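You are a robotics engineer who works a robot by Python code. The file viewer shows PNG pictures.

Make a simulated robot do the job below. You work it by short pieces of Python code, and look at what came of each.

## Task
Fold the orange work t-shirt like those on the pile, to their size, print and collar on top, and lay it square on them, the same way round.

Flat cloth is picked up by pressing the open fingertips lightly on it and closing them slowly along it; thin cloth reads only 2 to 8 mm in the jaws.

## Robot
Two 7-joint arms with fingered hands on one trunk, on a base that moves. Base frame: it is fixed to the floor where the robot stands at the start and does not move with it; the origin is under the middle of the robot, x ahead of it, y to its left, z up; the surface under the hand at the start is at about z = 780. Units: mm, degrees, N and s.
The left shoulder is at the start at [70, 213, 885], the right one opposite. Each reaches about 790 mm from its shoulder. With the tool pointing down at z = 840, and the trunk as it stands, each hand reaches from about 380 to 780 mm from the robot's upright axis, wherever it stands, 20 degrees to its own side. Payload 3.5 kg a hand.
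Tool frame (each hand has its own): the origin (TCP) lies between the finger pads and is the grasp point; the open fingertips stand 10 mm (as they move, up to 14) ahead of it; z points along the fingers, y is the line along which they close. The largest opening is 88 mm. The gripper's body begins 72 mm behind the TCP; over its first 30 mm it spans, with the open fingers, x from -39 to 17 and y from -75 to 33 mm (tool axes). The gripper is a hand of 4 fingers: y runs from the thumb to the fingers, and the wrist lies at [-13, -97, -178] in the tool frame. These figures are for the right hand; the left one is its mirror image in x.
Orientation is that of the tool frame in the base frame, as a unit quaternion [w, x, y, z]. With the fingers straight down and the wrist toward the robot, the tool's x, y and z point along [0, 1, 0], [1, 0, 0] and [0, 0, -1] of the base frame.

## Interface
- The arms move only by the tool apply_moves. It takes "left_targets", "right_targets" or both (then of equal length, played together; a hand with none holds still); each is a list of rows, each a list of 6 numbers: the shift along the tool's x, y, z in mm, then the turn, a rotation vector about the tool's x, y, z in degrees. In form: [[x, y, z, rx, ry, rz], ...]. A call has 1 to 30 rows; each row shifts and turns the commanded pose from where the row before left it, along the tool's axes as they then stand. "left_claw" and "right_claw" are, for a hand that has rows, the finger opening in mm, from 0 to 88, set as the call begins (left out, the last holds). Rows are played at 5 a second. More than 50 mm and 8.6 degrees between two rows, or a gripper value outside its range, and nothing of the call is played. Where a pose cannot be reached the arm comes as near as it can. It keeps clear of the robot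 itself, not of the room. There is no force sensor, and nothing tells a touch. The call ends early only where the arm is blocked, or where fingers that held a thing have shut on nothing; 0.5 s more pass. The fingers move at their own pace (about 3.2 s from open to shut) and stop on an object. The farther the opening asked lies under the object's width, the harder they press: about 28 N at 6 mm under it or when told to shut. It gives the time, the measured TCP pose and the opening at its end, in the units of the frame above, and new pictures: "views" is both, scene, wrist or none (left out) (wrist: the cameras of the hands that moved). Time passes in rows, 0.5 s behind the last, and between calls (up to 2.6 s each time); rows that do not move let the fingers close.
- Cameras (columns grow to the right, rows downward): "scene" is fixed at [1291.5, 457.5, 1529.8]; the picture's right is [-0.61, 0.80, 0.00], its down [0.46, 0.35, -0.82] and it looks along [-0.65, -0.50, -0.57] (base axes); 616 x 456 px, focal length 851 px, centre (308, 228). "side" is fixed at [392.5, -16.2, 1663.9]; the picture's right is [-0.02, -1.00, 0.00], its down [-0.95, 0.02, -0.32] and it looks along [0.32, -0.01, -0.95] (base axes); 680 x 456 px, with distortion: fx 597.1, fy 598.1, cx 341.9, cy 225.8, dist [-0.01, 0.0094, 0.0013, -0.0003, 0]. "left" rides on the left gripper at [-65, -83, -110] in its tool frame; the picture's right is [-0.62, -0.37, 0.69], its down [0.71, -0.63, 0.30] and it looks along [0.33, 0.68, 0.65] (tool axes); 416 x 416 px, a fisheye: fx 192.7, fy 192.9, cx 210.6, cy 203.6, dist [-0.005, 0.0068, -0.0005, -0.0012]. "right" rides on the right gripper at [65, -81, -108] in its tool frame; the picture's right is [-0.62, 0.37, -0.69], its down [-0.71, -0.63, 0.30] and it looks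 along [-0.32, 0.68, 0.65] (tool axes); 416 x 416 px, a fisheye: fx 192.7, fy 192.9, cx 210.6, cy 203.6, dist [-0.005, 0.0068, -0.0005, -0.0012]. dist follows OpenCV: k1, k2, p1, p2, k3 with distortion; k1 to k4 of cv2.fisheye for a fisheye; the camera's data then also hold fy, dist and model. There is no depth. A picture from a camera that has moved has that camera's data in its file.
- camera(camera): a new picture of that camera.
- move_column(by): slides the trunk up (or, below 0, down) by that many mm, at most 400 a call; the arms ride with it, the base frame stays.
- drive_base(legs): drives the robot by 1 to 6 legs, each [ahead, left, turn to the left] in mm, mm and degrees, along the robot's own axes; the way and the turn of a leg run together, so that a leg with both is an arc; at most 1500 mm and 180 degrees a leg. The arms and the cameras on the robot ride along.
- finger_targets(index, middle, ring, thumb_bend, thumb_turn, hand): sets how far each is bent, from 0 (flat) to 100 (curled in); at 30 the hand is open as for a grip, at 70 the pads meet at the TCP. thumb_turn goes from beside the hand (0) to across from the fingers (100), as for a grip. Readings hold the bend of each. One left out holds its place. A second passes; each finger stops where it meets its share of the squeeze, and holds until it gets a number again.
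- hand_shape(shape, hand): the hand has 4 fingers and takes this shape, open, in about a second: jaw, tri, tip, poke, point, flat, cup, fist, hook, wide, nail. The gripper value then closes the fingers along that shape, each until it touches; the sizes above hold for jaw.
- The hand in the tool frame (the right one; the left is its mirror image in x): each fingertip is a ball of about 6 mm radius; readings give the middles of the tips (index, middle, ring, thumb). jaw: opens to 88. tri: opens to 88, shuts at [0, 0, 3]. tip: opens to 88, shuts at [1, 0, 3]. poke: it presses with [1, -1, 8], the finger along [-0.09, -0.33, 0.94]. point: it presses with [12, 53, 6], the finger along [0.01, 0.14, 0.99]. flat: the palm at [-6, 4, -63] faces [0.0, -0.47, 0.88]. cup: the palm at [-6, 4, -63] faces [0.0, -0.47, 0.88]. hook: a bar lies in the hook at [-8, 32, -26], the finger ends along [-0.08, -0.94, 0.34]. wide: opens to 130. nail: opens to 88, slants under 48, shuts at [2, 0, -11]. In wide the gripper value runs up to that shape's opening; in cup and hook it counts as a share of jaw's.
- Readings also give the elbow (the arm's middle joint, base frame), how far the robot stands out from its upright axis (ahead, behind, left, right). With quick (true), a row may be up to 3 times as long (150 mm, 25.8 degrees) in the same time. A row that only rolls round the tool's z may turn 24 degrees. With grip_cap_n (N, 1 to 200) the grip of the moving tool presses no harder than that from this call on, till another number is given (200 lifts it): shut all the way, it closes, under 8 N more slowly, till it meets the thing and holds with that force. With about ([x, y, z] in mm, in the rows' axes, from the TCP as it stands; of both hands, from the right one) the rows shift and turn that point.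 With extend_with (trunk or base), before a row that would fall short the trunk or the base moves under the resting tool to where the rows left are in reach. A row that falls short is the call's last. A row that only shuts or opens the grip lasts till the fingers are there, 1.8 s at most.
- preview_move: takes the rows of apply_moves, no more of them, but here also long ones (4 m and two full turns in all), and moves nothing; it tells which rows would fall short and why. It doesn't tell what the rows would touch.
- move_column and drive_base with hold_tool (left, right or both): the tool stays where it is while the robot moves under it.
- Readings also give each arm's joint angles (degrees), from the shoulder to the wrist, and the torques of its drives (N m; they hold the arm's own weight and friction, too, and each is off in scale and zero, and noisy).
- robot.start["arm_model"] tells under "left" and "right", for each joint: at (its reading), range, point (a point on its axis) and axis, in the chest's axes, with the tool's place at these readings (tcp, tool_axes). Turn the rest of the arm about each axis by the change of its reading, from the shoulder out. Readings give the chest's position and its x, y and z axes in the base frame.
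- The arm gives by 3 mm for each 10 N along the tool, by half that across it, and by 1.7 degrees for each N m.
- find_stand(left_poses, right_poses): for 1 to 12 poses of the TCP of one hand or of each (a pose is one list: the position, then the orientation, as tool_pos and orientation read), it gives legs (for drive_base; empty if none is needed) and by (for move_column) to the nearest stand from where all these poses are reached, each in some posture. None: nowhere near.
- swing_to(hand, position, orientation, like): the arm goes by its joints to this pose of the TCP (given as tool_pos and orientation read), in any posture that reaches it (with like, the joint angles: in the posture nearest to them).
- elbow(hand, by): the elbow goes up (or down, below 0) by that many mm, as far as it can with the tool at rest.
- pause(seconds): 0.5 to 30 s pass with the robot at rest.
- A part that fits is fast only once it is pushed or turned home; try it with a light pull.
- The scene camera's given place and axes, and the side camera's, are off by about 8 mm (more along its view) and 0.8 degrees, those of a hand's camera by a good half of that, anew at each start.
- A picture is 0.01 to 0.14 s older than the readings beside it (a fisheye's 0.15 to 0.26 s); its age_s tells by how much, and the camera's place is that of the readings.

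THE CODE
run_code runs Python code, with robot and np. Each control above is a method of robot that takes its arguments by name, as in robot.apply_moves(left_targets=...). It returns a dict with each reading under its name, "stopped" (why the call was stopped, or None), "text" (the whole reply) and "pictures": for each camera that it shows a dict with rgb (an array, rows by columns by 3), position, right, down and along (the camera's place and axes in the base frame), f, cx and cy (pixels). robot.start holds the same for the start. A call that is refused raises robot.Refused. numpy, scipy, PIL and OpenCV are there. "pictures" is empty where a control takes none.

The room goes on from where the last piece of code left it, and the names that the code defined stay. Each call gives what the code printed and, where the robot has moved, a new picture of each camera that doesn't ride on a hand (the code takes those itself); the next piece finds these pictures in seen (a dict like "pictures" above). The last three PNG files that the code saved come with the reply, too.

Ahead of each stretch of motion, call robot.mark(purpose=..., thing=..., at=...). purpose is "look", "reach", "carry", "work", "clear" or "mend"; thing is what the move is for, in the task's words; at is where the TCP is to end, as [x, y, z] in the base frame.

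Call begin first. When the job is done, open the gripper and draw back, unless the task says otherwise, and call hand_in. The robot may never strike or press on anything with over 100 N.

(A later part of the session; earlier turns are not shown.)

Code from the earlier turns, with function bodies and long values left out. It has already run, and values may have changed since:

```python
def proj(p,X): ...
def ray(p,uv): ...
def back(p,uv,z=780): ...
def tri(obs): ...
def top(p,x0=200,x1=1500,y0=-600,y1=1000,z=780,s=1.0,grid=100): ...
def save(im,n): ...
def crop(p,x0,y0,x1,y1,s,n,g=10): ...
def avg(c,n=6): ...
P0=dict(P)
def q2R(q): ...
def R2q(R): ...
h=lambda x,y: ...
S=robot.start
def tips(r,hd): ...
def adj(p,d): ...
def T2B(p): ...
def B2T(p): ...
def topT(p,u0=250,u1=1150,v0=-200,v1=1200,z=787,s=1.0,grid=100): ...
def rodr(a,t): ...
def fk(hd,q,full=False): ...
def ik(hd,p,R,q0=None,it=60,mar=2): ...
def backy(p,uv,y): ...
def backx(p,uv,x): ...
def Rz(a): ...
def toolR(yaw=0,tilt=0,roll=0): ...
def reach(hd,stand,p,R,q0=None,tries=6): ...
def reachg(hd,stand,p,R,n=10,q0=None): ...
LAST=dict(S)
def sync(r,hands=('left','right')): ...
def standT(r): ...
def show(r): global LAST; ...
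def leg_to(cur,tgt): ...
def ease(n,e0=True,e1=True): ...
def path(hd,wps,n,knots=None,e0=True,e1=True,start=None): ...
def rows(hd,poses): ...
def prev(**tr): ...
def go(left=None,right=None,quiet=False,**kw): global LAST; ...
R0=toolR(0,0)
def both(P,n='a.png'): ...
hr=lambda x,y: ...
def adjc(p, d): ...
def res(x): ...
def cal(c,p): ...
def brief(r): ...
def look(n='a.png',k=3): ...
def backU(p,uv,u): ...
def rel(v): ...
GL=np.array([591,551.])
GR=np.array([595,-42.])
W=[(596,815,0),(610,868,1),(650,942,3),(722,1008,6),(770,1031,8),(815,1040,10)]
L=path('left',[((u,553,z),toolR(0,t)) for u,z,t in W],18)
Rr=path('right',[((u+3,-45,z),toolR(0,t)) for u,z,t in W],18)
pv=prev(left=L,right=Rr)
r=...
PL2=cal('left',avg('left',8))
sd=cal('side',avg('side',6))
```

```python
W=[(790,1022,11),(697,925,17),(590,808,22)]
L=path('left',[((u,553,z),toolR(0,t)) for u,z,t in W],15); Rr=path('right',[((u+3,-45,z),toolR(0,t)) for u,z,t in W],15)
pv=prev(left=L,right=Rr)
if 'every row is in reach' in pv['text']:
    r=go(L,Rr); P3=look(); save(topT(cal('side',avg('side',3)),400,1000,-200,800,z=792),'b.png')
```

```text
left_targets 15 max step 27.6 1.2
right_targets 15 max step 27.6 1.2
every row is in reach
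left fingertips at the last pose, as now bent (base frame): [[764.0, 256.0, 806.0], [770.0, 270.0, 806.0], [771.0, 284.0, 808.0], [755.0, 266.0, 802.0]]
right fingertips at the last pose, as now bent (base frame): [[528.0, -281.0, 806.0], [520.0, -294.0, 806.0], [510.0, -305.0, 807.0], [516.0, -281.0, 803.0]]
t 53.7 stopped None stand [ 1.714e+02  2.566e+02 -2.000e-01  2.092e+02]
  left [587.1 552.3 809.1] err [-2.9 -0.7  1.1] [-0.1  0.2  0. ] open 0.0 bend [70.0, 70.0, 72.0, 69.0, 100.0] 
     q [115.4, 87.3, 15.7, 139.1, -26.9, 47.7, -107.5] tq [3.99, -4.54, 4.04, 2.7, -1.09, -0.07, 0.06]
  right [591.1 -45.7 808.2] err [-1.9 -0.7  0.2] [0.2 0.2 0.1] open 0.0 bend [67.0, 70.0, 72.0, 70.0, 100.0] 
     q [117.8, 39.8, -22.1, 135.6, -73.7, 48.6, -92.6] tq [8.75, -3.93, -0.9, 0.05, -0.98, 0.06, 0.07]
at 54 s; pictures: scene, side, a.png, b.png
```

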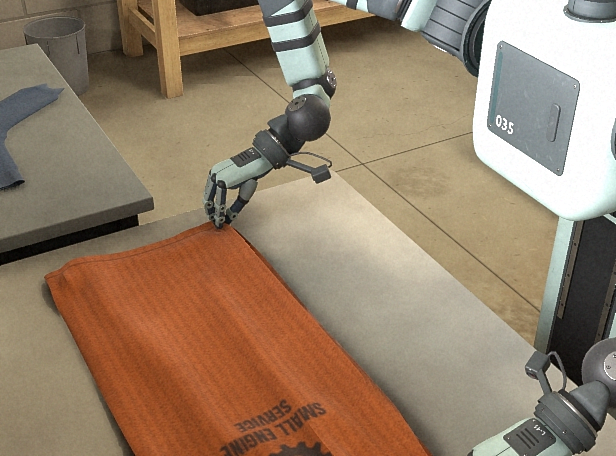

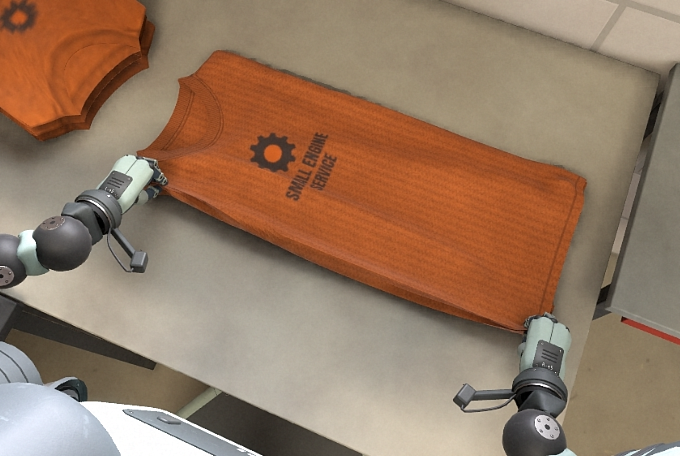

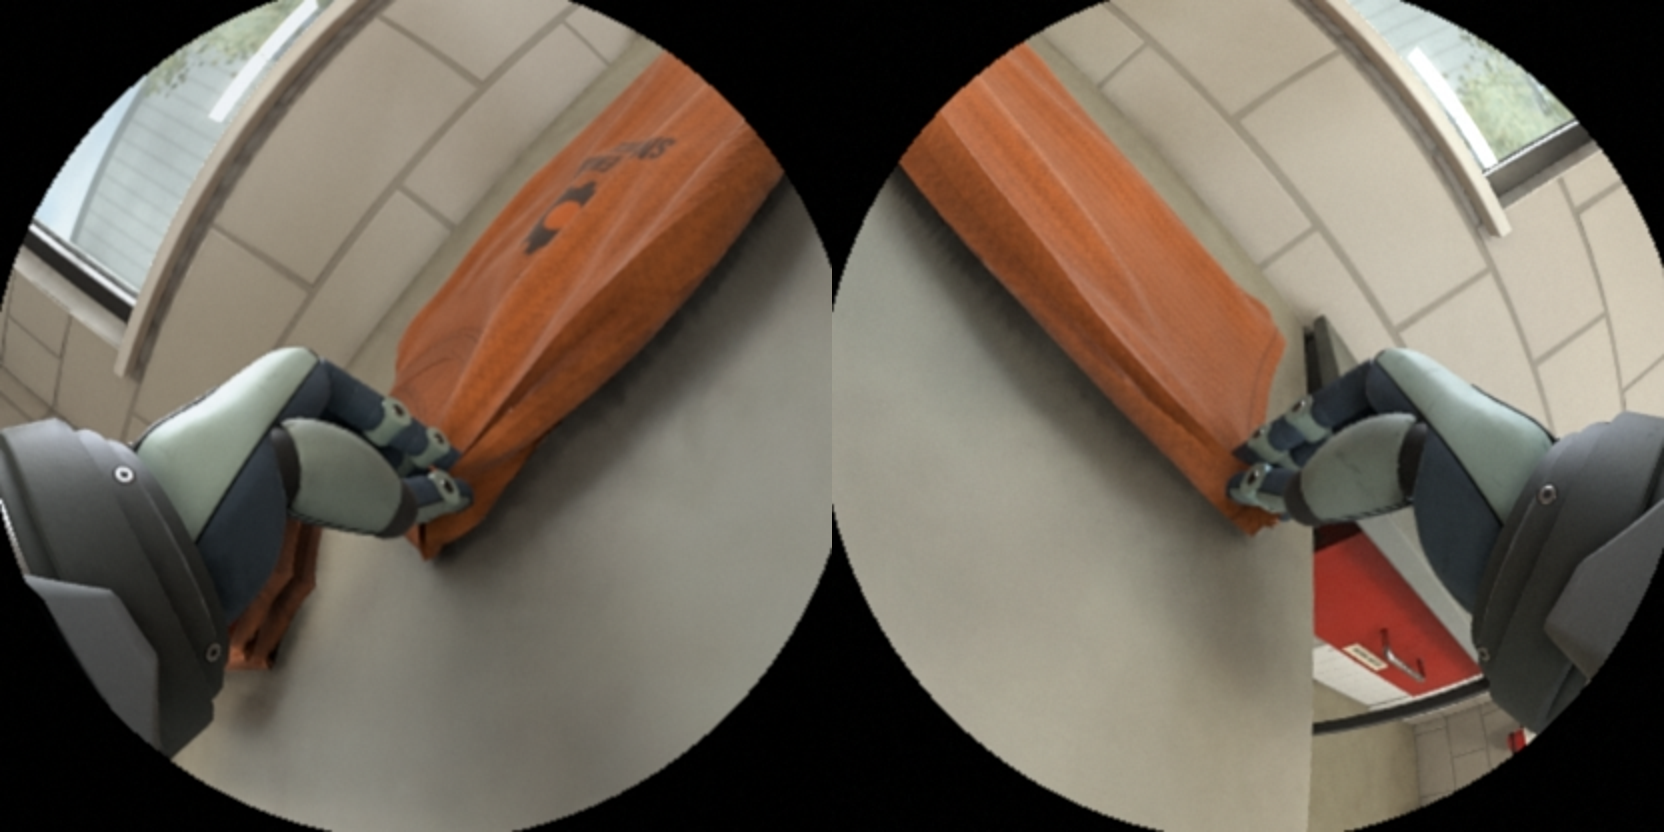

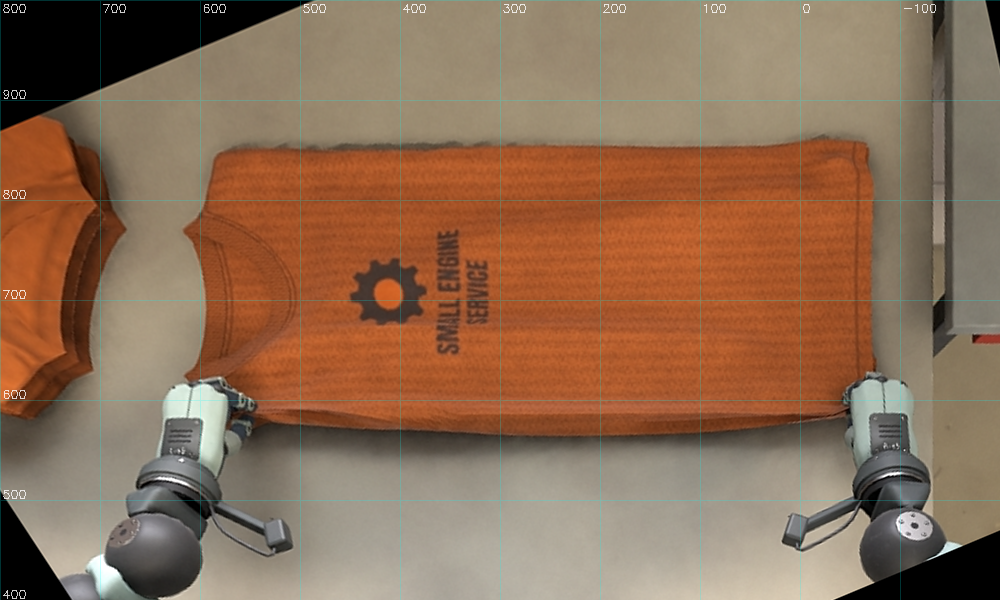

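```python
robot.mark(purpose='clear',thing='orange work t-shirt, near fold',at=T2B([590,545,880]).tolist())
W=[(589,809,22),(587,812,22),(585,816,21),(584,823,20),(584,835,18),(586,852,15),(590,870,12),(595,885,10)]
L=[((u,553,z),toolR(0,t)) for u,z,t in W]; Rr=[((u+3,-45,z),toolR(0,t)) for u,z,t in W]
pv=prev(left=L,right=Rr)
if 'every row is in reach' in pv['text']:
    r=go(L,Rr,left_claw=56,right_claw=56); P3=look(); sd=cal('side',avg('side',6)); save(topT(sd,450,950,-150,750,z=795,s=1.5,grid=50),'b.png')
```

```text
left_targets 8 max step 18.4 3.0
right_targets 8 max step 18.4 3.0
every row is in reach
left fingertips at the last pose, as now bent (base frame): [[768.0, 254.0, 882.0], [774.0, 268.0, 881.0], [775.0, 282.0, 885.0], [758.0, 265.0, 881.0]]
right fingertips at the last pose, as now bent (base frame): [[532.0, -283.0, 882.0], [525.0, -296.0, 882.0], [514.0, -307.0, 884.0], [519.0, -283.0, 881.0]]
t 56.0 stopped None stand [ 1.714e+02  2.566e+02 -2.000e-01  2.087e+02]
  left [592.9 551.7 886.2] err [-2.1 -1.3  1.2] [-0.  -0.1  0.1] open 55.9 bend [45.0, 44.0, 45.0, 45.0, 99.0] 
     q [132.3, 82.9, 49.0, 142.5, 58.8, 35.3, -40.0] tq [6.46, -5.71, 5.01, 0.13, -0.58, 0.36, 0.07]
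  right [595.  -45.9 885.5] err [-3.  -0.9  0.5] [ 0.1 -0.  -0. ] open 54.7 bend [45.0, 45.0, 45.0, 46.0, 99.0] 
     q [144.3, 6.7, -36.0, 140.1, -43.1, 32.6, -38.7] tq [8.47, -2.39, -1.71, -2.21, -0.88, 0.63, 0.05]
at 56 s; pictures: scene, side, a.png, b.png
```

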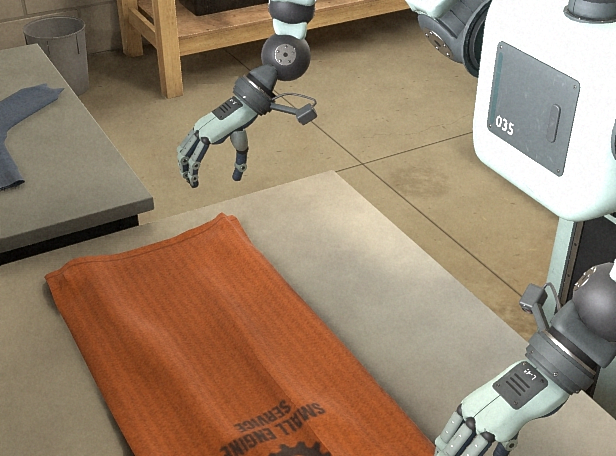

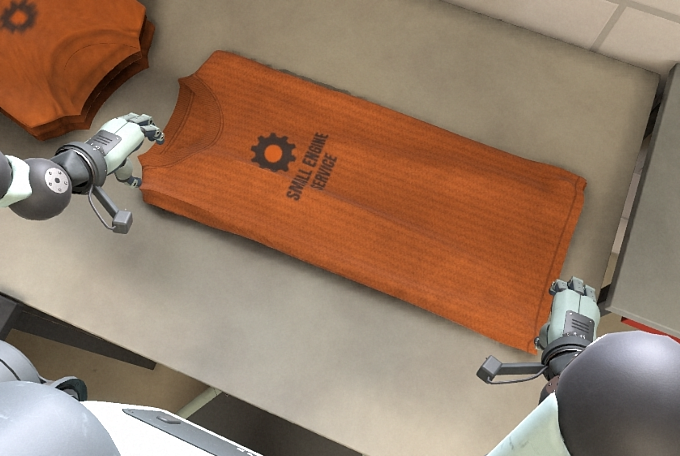

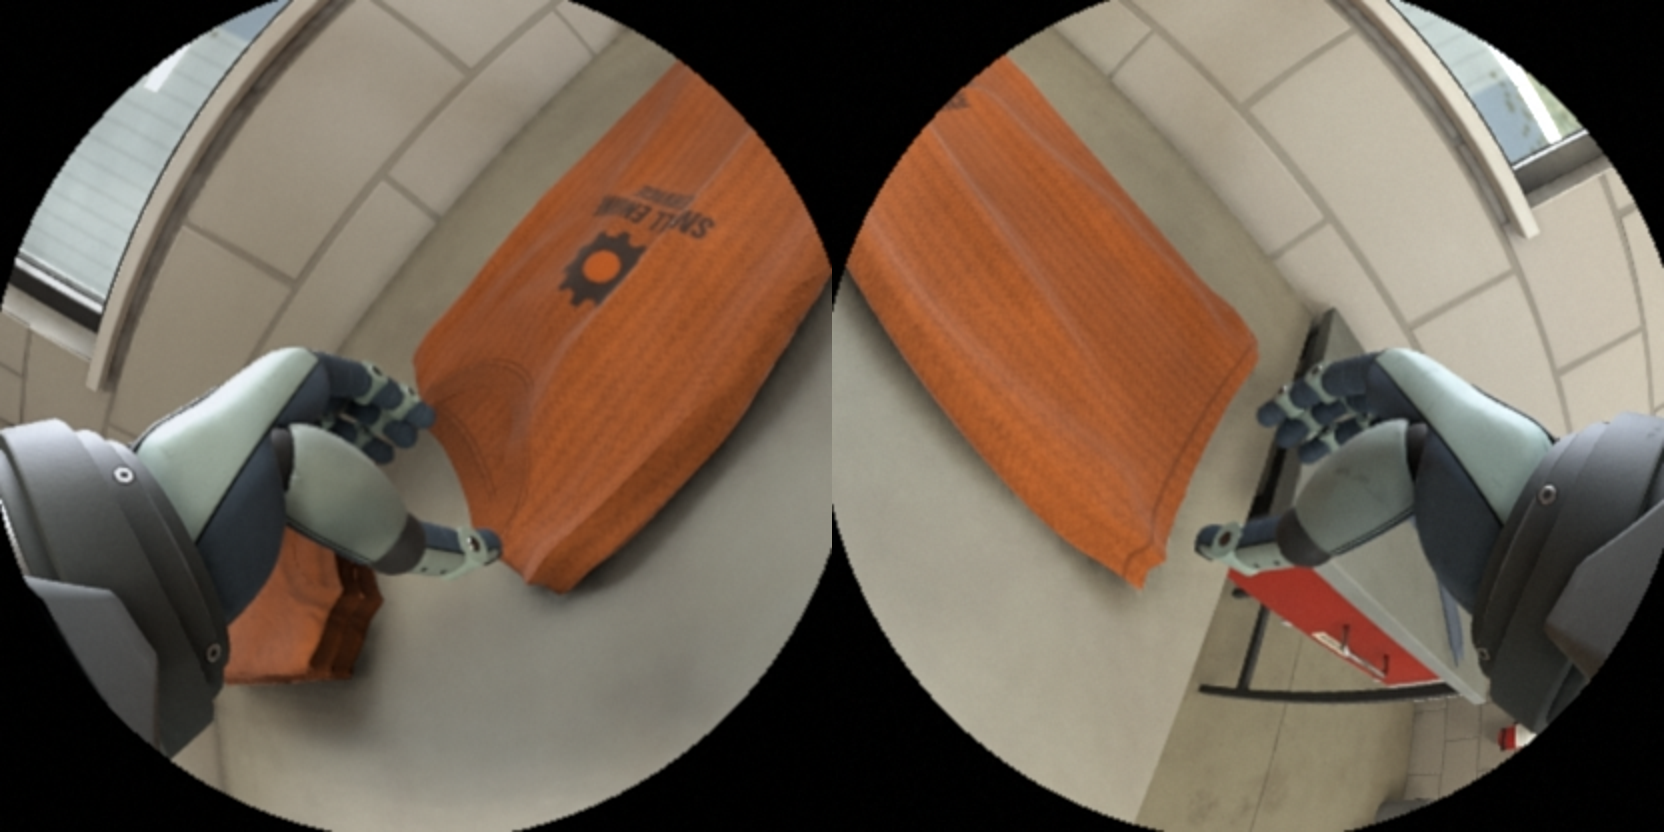

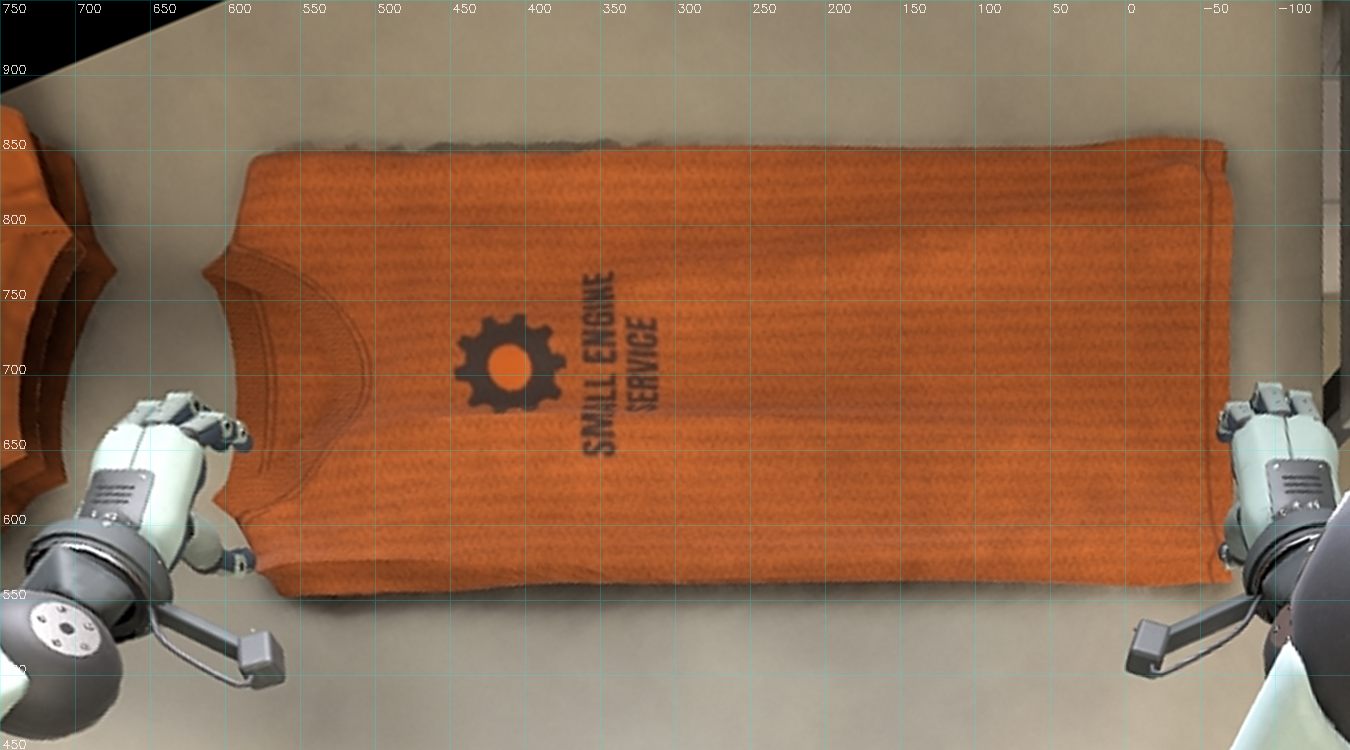

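```python
PS={c:cal(c,avg(c,8)) for c in('left','right','side','scene')}
print('gear',B2T(tri([(PS['side'],(272.3,152.5)),(PS['left'],h(602,266))])[0]))
crop(PS['side'],120,40,400,300,5,'a.png')
crop(PS['left'],190,60,416,310,5,'b.png')
crop(PS['scene'],30,190,450,456,3,'c.png',20)
```

```text
gear [706.82595988 412.63341091 797.06906861]
at 56 s; pictures: a.png, b.png, c.png
```

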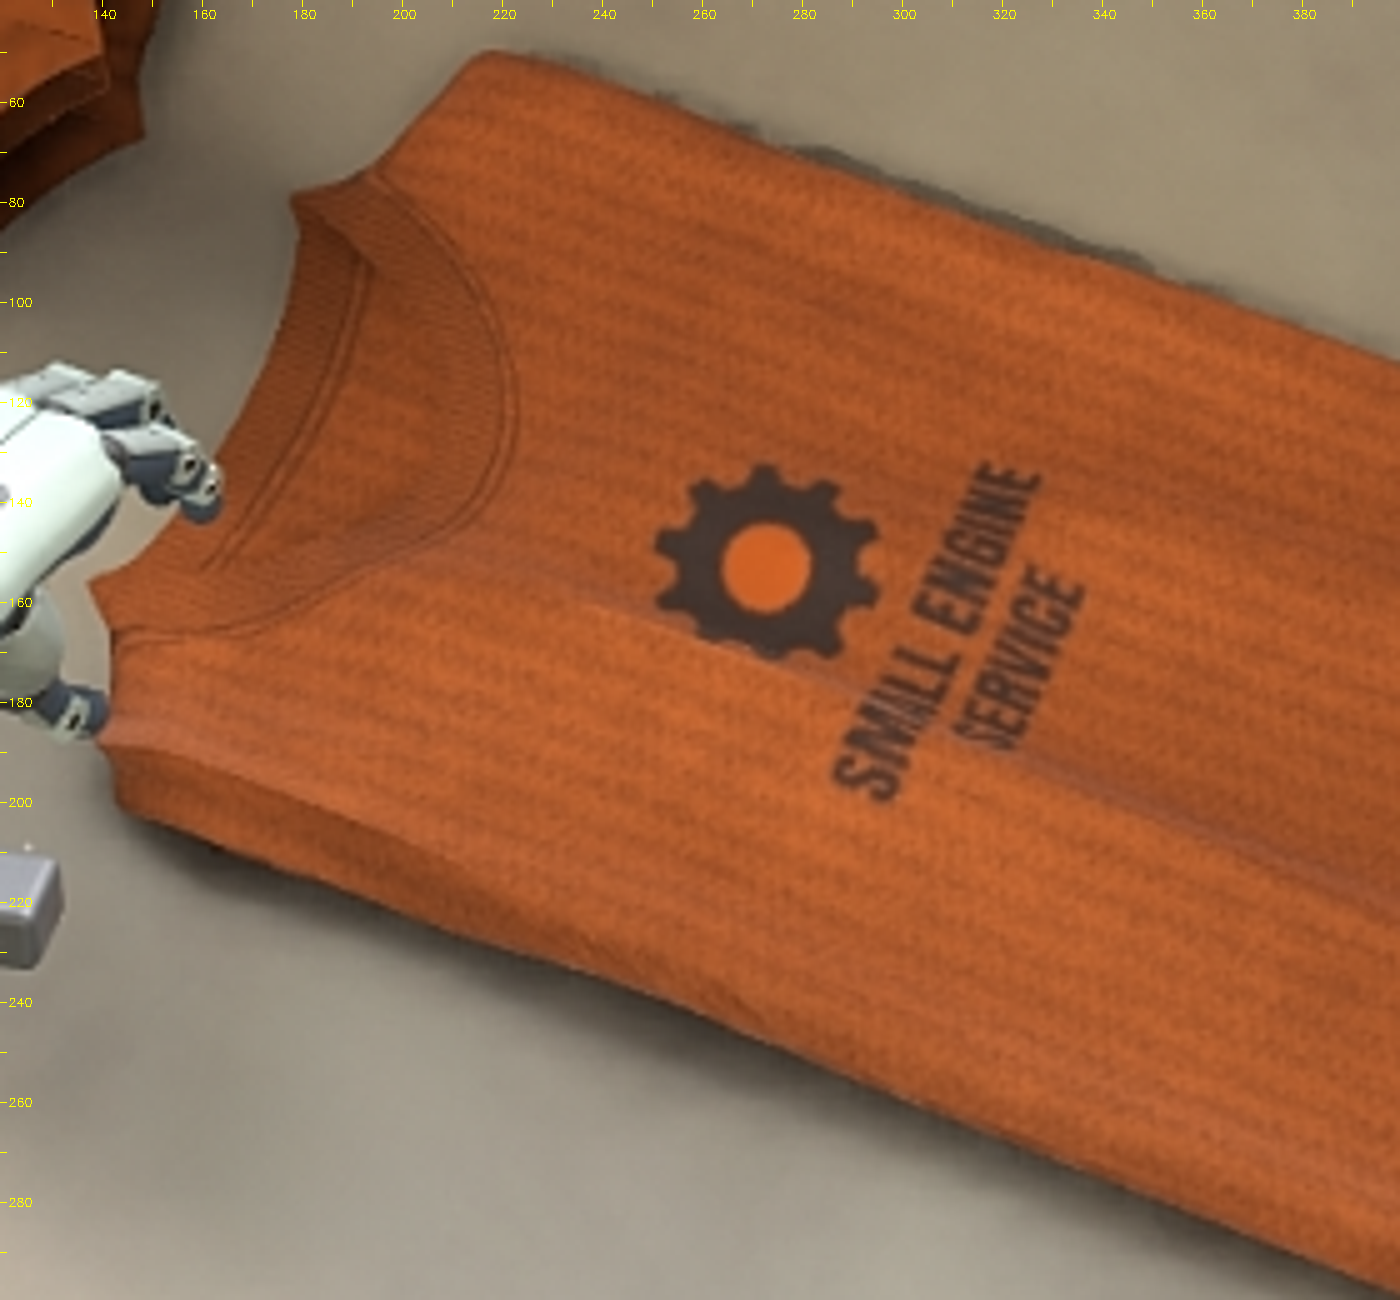

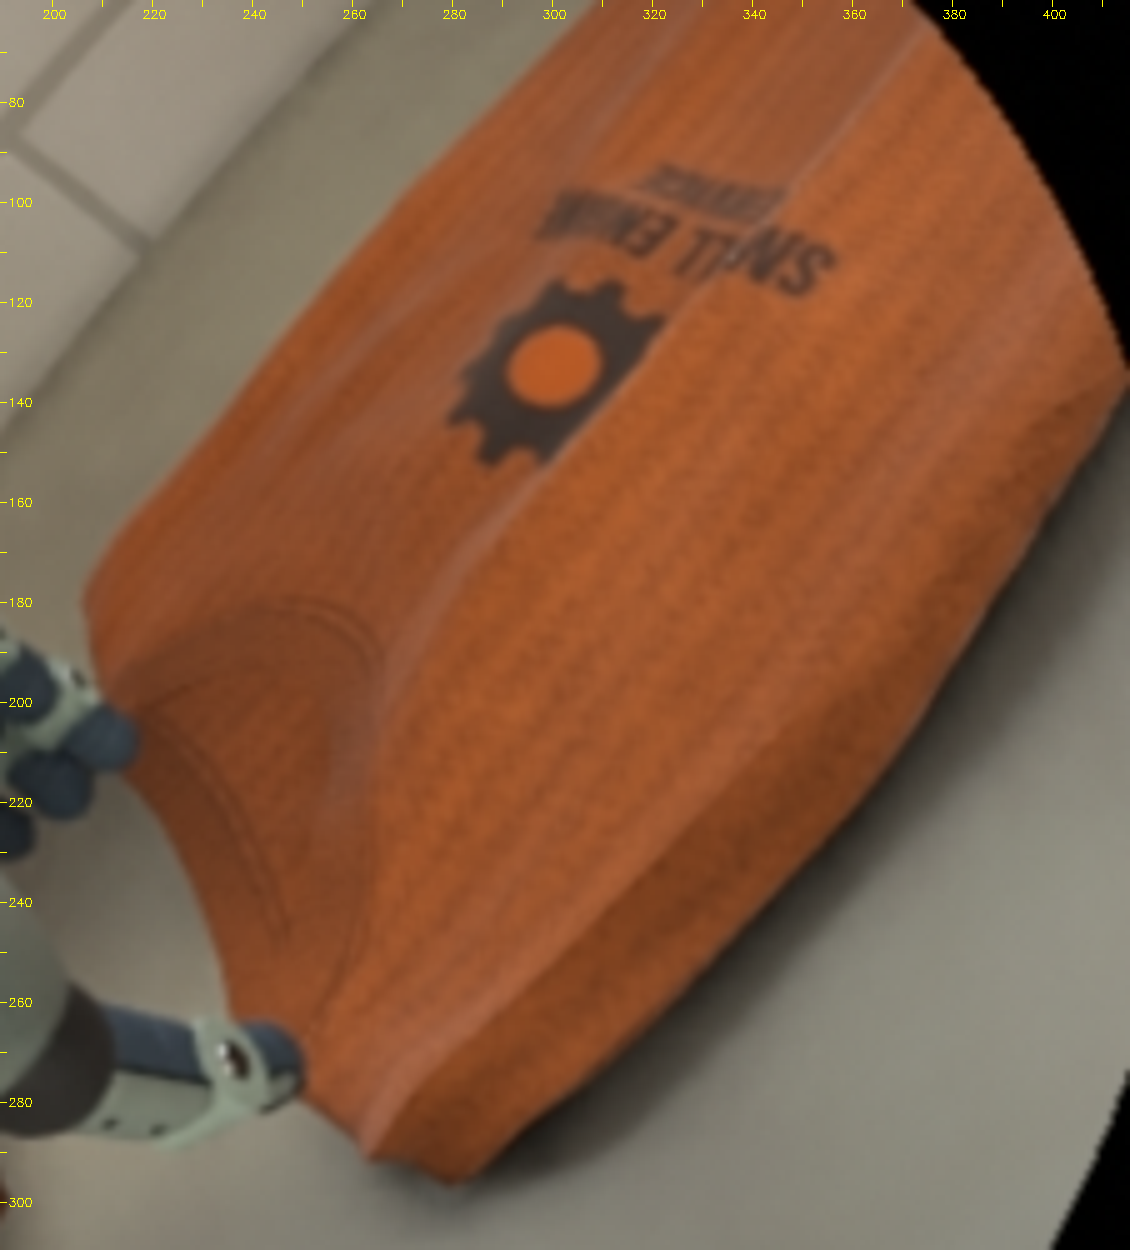

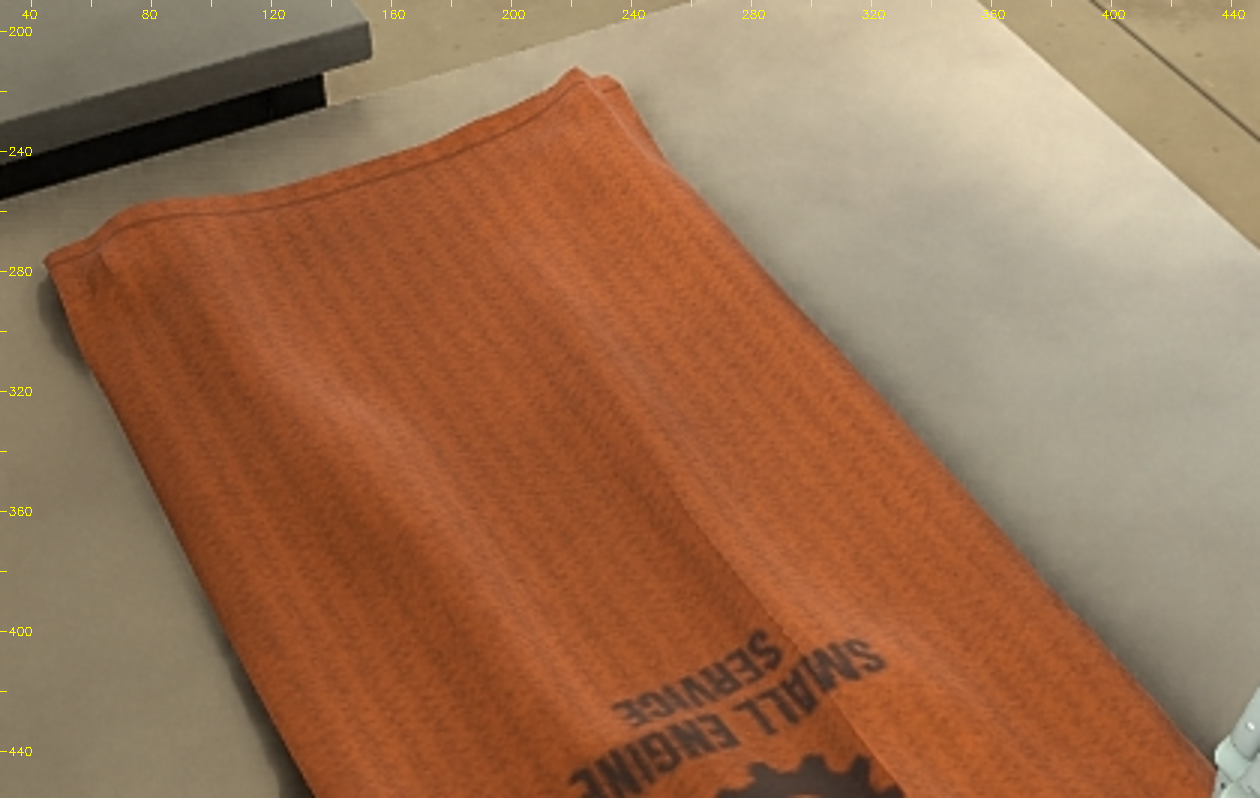

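```python
crop(PS['side'],0,270,260,456,5,'a.png')
crop(PS['scene'],470,180,616,456,4,'b.png')
for z in (0,30,60): print(z,B2T(back(PS['side'],[(155,362),(153,369)],z)).round(), B2T(back(cal('left',P0['left']),(291,281.5),z)).round())
print(B2T(tri([(PS['side'],(154,365.5)),(cal('left',P0['left']),(291,281.5))])[0]))
for z in (80,120,160,200,250):
    X=back(cal('left',P0['left']),[(369,308),(379,274),(404,252),(371,338)],z); print(z,np.linalg.norm(X[:,:2]-[-5.6,.5],axis=1).round(), np.degrees(np.arctan2(X[:,1],X[:,0]+5.6)).round())
```

```text
0 [[325. 685.   0.]
 [307. 681.   0.]] [[320. 681.   0.]]
30 [[326. 675.  30.]
 [308. 671.  30.]] [[318. 670.  30.]]
60 [[327. 665.  60.]
 [309. 661.  60.]] [[317. 659.  60.]]
[317.50042348 671.44874828  30.61008106]
80 [262. 277. 273. 274.] [ 50.  13. -22.  85.]
120 [264. 281. 273. 270.] [ 49.  14. -20.  83.]
160 [266. 284. 273. 266.] [ 47.  14. -18.  80.]
200 [269. 287. 274. 263.] [ 46.  14. -16.  77.]
250 [272. 291. 276. 260.] [ 44.  15. -14.  74.]
at 56 s; pictures: a.png, b.png
```

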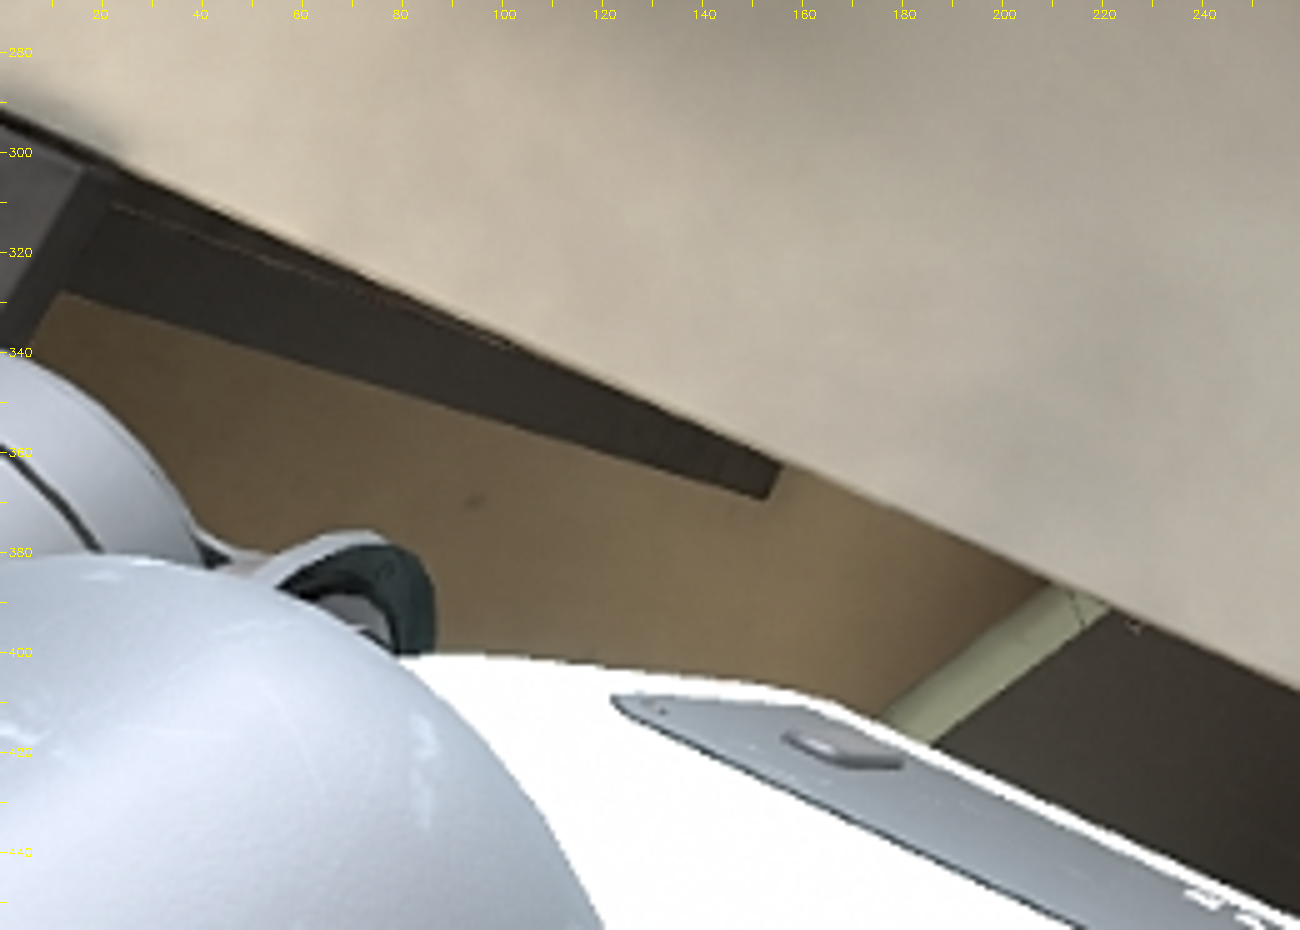

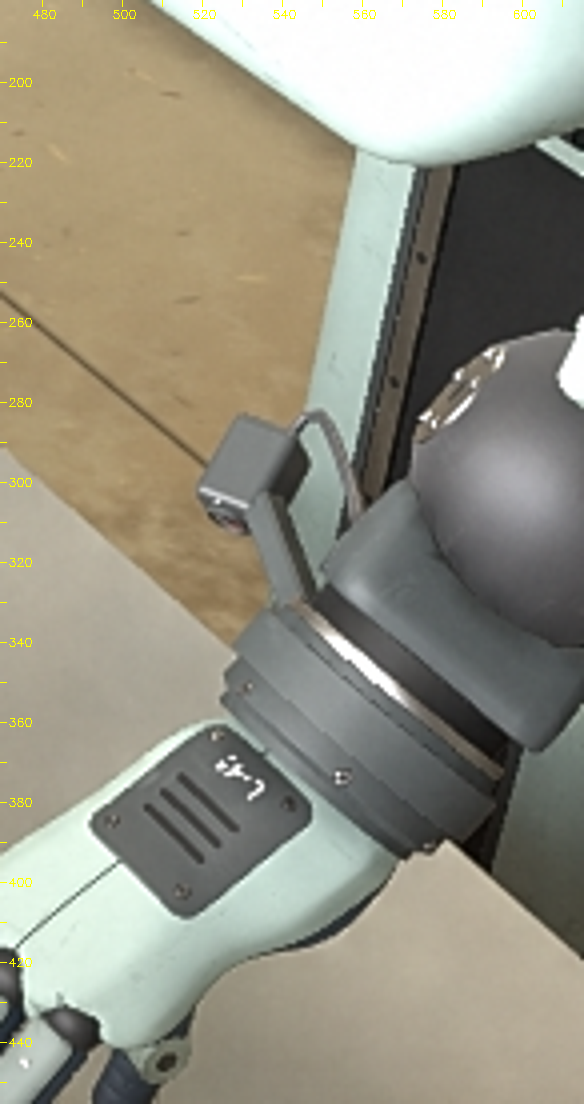

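```python
stA=standT(S); stB=standT(LAST); print(stA,stB)
def rel_line(p,uv,st):
    o=B2T(p['position'])[:2]-st[:2]; d=B2T(ray(p,uv)[0])[:2]; R=Rz(-st[2])[:2,:2]; return R@o,R@d/np.linalg.norm(d)
def cross2(l1,l2):
    t=np.linalg.solve(np.c_[l1[1],-l2[1]],l2[0]-l1[0]); return l1[0]+t[0]*l1[1]
sc0=cal('scene',P0['scene'])
print('col corner',cross2(rel_line(sc0,(481,295),stA),rel_line(PS['scene'],(552,255),stB)), rel_line(sc0,(481,295),stA),rel_line(PS['scene'],(552,255),stB))
for z in (100,150,200,250,300):
    X=B2T(back(PS['side'],[(173,414),(208,386)],z))[:,:2]-stB[:2]; X2=B2T(back(sc0,[(578,330),(616,368)],z))[:,:2]-stA[:2]; X2=X2@Rz(stA[2])[:2,:2]
    print(z,X.round(),np.linalg.norm(X,axis=1).round(),X2.round())
save(np.hstack([topT(cal('left',P0['left']),-350,450,-300,500,z=z) for z in(150,)]+[topT(PS['side'],-100,700,-100,700,z=150)]),'a.png')
```

```text
[-5.31443742 -1.83487191 24.35        0.        ] [ 1.71424805e+02  2.56592081e+02 -2.50000000e-01  2.08700000e+02]
col corner [ -82.52491688 -107.8697274 ] (array([1295.08512673,  451.78627271]), array([-0.92646613, -0.37637816])) (array([813.85825081, 690.70379402]), array([-0.74666911, -0.66519564]))
100 [[ 61. 293.]
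 [155. 243.]] [299. 288.] [[-392.   34.]
 [-316.  159.]]
150 [[ 65. 280.]
 [156. 232.]] [288. 280.] [[-333.   48.]
 [-260.  169.]]
200 [[ 69. 267.]
 [158. 220.]] [276. 271.] [[-274.   63.]
 [-204.  179.]]
250 [[ 73. 254.]
 [159. 209.]] [265. 263.] [[-215.   78.]
 [-148.  189.]]
300 [[ 78. 242.]
 [160. 198.]] [254. 254.] [[-157.   92.]
 [ -91.  200.]]
at 56 s; pictures: a.png
```

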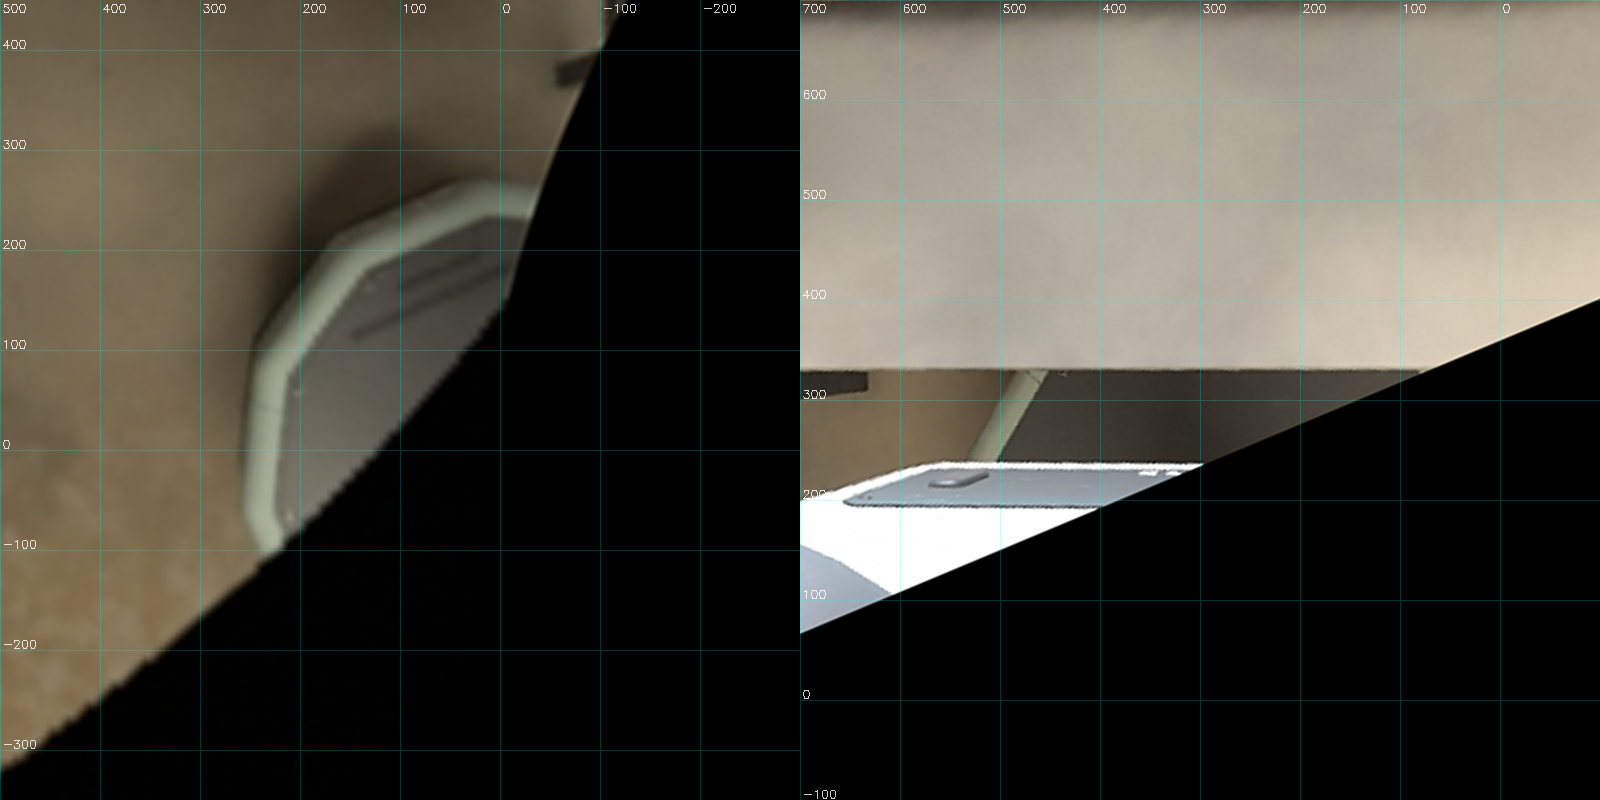

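```python
cc=np.array([707,699.]); PA_=np.radians(77.7); a=np.array([np.cos(PA_),np.sin(PA_)]); b=np.array([a[1],-a[0]])
def smax(hd,stand,lat,z,R):
    lo,hi=200,400; qb=None
    q=np.array([100,0,0,50,0,0,0.])
    for i in range(8):
        m=(lo+hi)/2; qq,e=reachg(hd,stand,(*(cc+a*m+b*lat),z),R,n=4,q0=q)
        if e<0.6: lo=m; qb=qq; q=qq
        else: hi=m
    return round(lo),None if qb is None else qb.round().astype(int).tolist()
for stand in[(274,392,60,130),(272,392,63,130),(268,392,66,130),(272,392,63,200)]:
    print(stand)
    for t in(15,22,30):
        print('  ',t,[smax('left',stand,-100,865,toolR(y,t))[0] for y in(77,60,45)],[smax('right',stand,100,865,toolR(y,t))[0] for y in(77,60)],smax('left',stand,-100,865,toolR(50,t))[1],smax('right',stand,100,865,toolR(62,t))[1])
```

```text
(274, 392, 60, 130)
   15 [287, 299, 323] [287, 301] [99, -21, 9, 18, 15, -28, -4] [95, 3, 5, 11, -1, -32, -7]
   22 [304, 336, 343] [303, 318] [93, -21, -13, 11, 1, -24, 16] [93, 3, 5, 11, -2, -23, -6]
   30 [320, 349, 362] [318, 334] [91, -20, -9, 11, 5, -14, 12] [92, 3, 1, 14, -4, -12, -2]
(272, 392, 63, 130)
   15 [256, 296, 298] [297, 311] [87, -19, 141, 10, 22, 40, -129] [95, 7, 5, 11, -1, -32, -7]
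   22 [277, 318, 323] [313, 328] [83, -19, 145, 11, 11, 35, -141] [94, 6, 1, 13, -4, -22, -2]
   30 [295, 337, 345] [328, 345] [94, -21, 28, 17, 19, -5, -23] [91, 6, 6, 11, -2, -13, -7]
(268, 392, 66, 130)
   15 [200, 266, 266] [305, 320] [82, -21, 142, 20, 20, 47, -131] [96, 10, 0, 13, -5, -31, -2]
   22 [234, 293, 296] [322, 338] [82, -21, 137, 16, 15, 37, -131] [93, 10, 6, 11, -1, -24, -8]
   30 [256, 314, 323] [337, 353] [80, -21, 134, 14, 6, 28, -134] [92, 9, 0, 13, -5, -12, -1]
(272, 392, 63, 200)
   15 [252, 291, 292] [291, 306] [78, -20, 145, 11, 10, 37, -142] [88, 7, 7, 11, -1, -25, -9]
   22 [268, 309, 316] [305, 321] [76, -20, 143, 11, 4, 30, -144] [87, 7, 4, 11, -3, -17, -5]
   30 [280, 324, 333] [318, 334] [75, -18, 122, 11, 4, 20, -124] [84, 7, 18, 11, -1, -7, -19]
at 56 s; pictures: none, as the robot has not moved
```

```python
def virt(st,pose,cur=None):
    cur=standT(LAST) if cur is None else cur; p,R=pose; M=Rz(cur[2]-st[2])
    return (M@(np.array(p,float)-[st[0],st[1],st[3]])+[cur[0],cur[1],cur[3]],M@R)
def pv_virt(seq,full=False):
    L=[virt(st,l) for st,l,r_ in seq]; Rr=[virt(st,r_) for st,l,r_ in seq]
    r=robot.preview_move(left_targets=rows('left',L),right_targets=rows('right',Rr))
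    t=r['text']; t=t[:t.find('left fingertips at')] if 'left fingertips at' in t else t
    print(t); return r
def pair(c,yaw,z,tilt=0,half=100,dl=0,dr=0):
    n=Rz(yaw)[:2,1]   # to the left of the laying direction
    return ((*(np.array(c)+half*n),z),toolR(yaw+dl,tilt)),((*(np.array(c)-half*n),z),toolR(yaw+dr,tilt))
for A in [(240,400,-10,209),(255,398,-8,209),(240,400,-10,260),(255,398,-4,260)]:
    seq=[(A,((790,480,900),toolR(-40,0)),((610,150,900),toolR(-40,0))),(A,*pair((707,256),-90,870)),(A,*pair((707,256),-90,795)),(A,*pair((707,256),-90,950)),(A,*pair((707,256),-90,1150))]
    print(A); r=pv_virt(seq)
print(r.keys())
```

```text
(240, 400, -10, 209)
right hand would fall short: row 5 (row 5: the arm would meet the robot's body; short by 50.0 mm and 0.0 degrees; the last pose is in reach with the trunk moved by 50.0 mm; with extend_with the robot looks for a place from which the rows are in reach)

(255, 398, -8, 209)
right hand would fall short: row 1, 2, 3, 4, 5 (row 1: joint 4 at its end (1 is at the shoulder); short by 85.0 mm and 25.0 degrees; the last pose is in reach with the trunk moved by 50.0 mm; with extend_with the robot looks for a place from which the rows are in reach)

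(240, 400, -10, 260)
every row is in reach

(255, 398, -4, 260)
right hand would fall short: row 1, 2, 3, 4, 5 (row 1: joint 4 at its end (1 is at the shoulder); short by 76.0 mm and 28.0 degrees; another posture of the arm reaches the last pose; with extend_with the robot looks for a place from which the rows are in reach)

dict_keys(['stopped', 'text', 'right hand would fall short', 'left fingertips at the last pose, as now bent (base frame)', 'right fingertips at the last pose, as now bent (base frame)', 'pictures'])
at 56 s; pictures: scene, side
```

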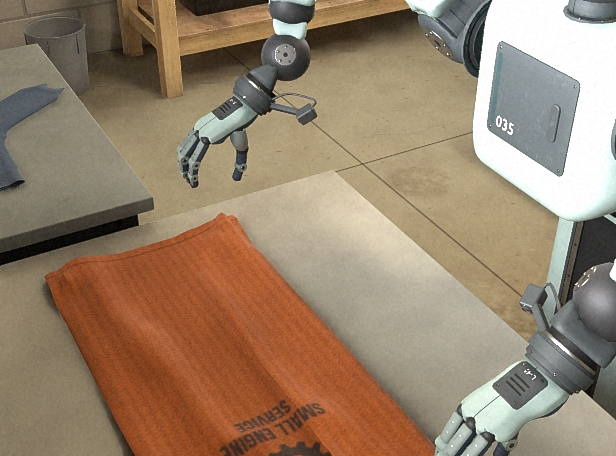

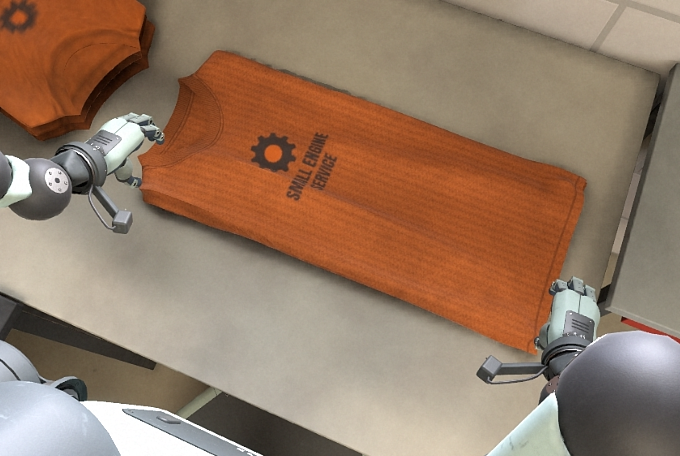

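```python
A=(240,400,-10,260)
def lay(s,z,tilt,dl,dr,half=100): return pair(cc+a*s,77.7,z,tilt,half,dl,dr)
def seqA(A): return [(A,((790,480,900),toolR(-40,0)),((610,150,900),toolR(-40,0))),(A,*pair((707,256),-90,870)),(A,*pair((707,256),-90,795)),(A,*pair((707,256),-90,950)),(A,*pair((707,256),-90,1150)),
   (A,*pair((720,250),-60,1175,3)),(A,*pair((720,220),-30,1185,6))]
for B0,B1 in [((274,392,61,260),(274,392,61,260)),((274,392,61,260),(274,392,61,150)),((274,392,61,200),(274,392,61,200))]:
    seq=seqA(A)+[(B0,*lay(-10,1185,10,-15,-10)),(B0,*lay(80,1090,12,-18,-12)),(B0,*lay(160,1010,15,-20,-14)),(B1,*lay(160,1010,15,-20,-14)),(B1,*lay(240,930,20,-22,-16)),(B1,*lay(300,875,24,-24,-18)),(B1,*lay(315,865,24,-24,-18)),(B1,*lay(330,865,24,-24,-18))]
    print(B0,B1); pv_virt(seq)
```

```text
(274, 392, 61, 260) (274, 392, 61, 260)
left hand would fall short: row 8, 9, 10, 11, 12, 15 (row 8: the arm would meet the robot's body; short by 14.0 mm and 2.0 degrees; the last pose is in reach with the trunk moved by -50.0 mm; with extend_with the robot looks for a place from which the rows are in reach)
right hand would fall short: row 14, 15 (row 14: the arm is stretched; short by 6.0 mm and 0.0 degrees; the last pose is in reach with the trunk moved by -100.0 mm; with extend_with the robot looks for a place from which the rows are in reach)

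(274, 392, 61, 260) (274, 392, 61, 150)
left hand would fall short: row 8, 9, 10, 11 (row 8: the arm would meet the robot's body; short by 14.0 mm and 2.0 degrees; another posture of the arm reaches the last pose; with extend_with the robot looks for a place from which the rows are in reach)

(274, 392, 61, 200) (274, 392, 61, 200)
left hand would fall short: row 8, 9, 10 (row 8: the arm would meet the robot's body; short by 22.0 mm and 3.0 degrees; another posture of the arm reaches the last pose; with extend_with the robot looks for a place from which the rows are in reach)
right hand would fall short: row 15 (row 15: the arm is stretched; short by 7.0 mm and 0.0 degrees; the last pose is in reach with the trunk moved by -50.0 mm; with extend_with the robot looks for a place from which the rows are in reach)
at 56 s; pictures: scene, side
```

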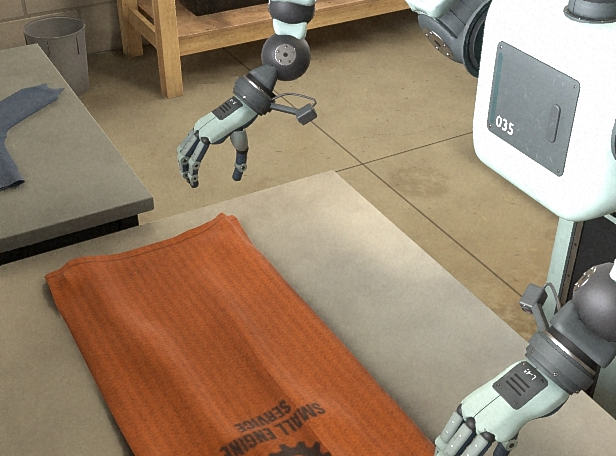

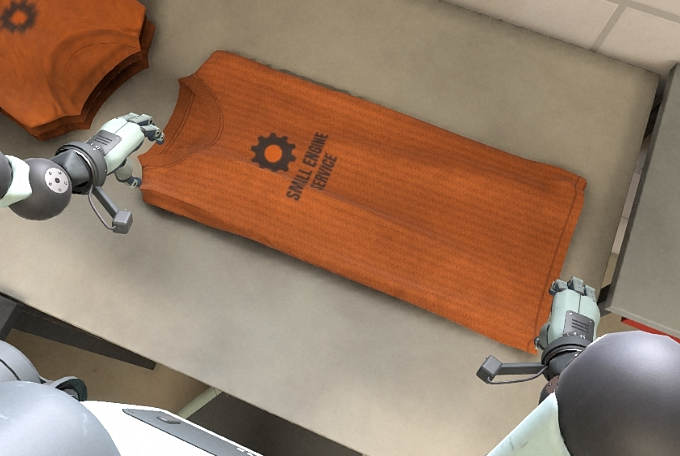

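```python
for B0,B1,dl0 in [((280,392,48,260),(274,392,61,150),-15),((280,392,52,260),(274,392,61,150),-15),((283,392,56,180),(283,392,56,180),-20),((281,392,58,170),(281,392,58,170),-25),((277,392,60,170),(277,392,60,170),-30)]:
    seq=seqA(A)+[(B0,*lay(-10,1185,12,dl0,-10)),(B0,*lay(80,1090,15,dl0-2,-12)),(B0,*lay(160,1010,18,dl0-4,-14)),(B1,*lay(160,1010,18,dl0-4,-14)),(B1,*lay(240,930,22,min(-22,dl0),-16)),(B1,*lay(300,875,25,min(-22,dl0),-18)),(B1,*lay(318,868,25,min(-22,dl0),-18)),(B1,*lay(332,868,25,min(-22,dl0),-18))]
    print(B0,B1); pv_virt(seq)
```

```text
(280, 392, 48, 260) (274, 392, 61, 150)
every row is in reach

(280, 392, 52, 260) (274, 392, 61, 150)
every row is in reach

(283, 392, 56, 180) (283, 392, 56, 180)
right hand would fall short: row 14, 15 (row 14: the arm is stretched; short by 5.0 mm and 0.0 degrees; no clear posture reaches the last pose from here; it does with the base 100.0 mm ahead and 0.0 to the left; with extend_with the robot looks for a place from which the rows are in reach)

(281, 392, 58, 170) (281, 392, 58, 170)
right hand would fall short: row 15 (row 15: the arm is stretched; short by 11.0 mm and 0.0 degrees; no clear posture reaches the last pose from here; it does with the base 100.0 mm ahead and 0.0 to the left; with extend_with the robot looks for a place from which the rows are in reach)

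(277, 392, 60, 170) (277, 392, 60, 170)
right hand would fall short: row 15 (row 15: the arm is stretched; short by 4.0 mm and 0.0 degrees; the last pose is in reach with the trunk moved by -50.0 mm; with extend_with the robot looks for a place from which the rows are in reach)
at 56 s; pictures: scene, side
```

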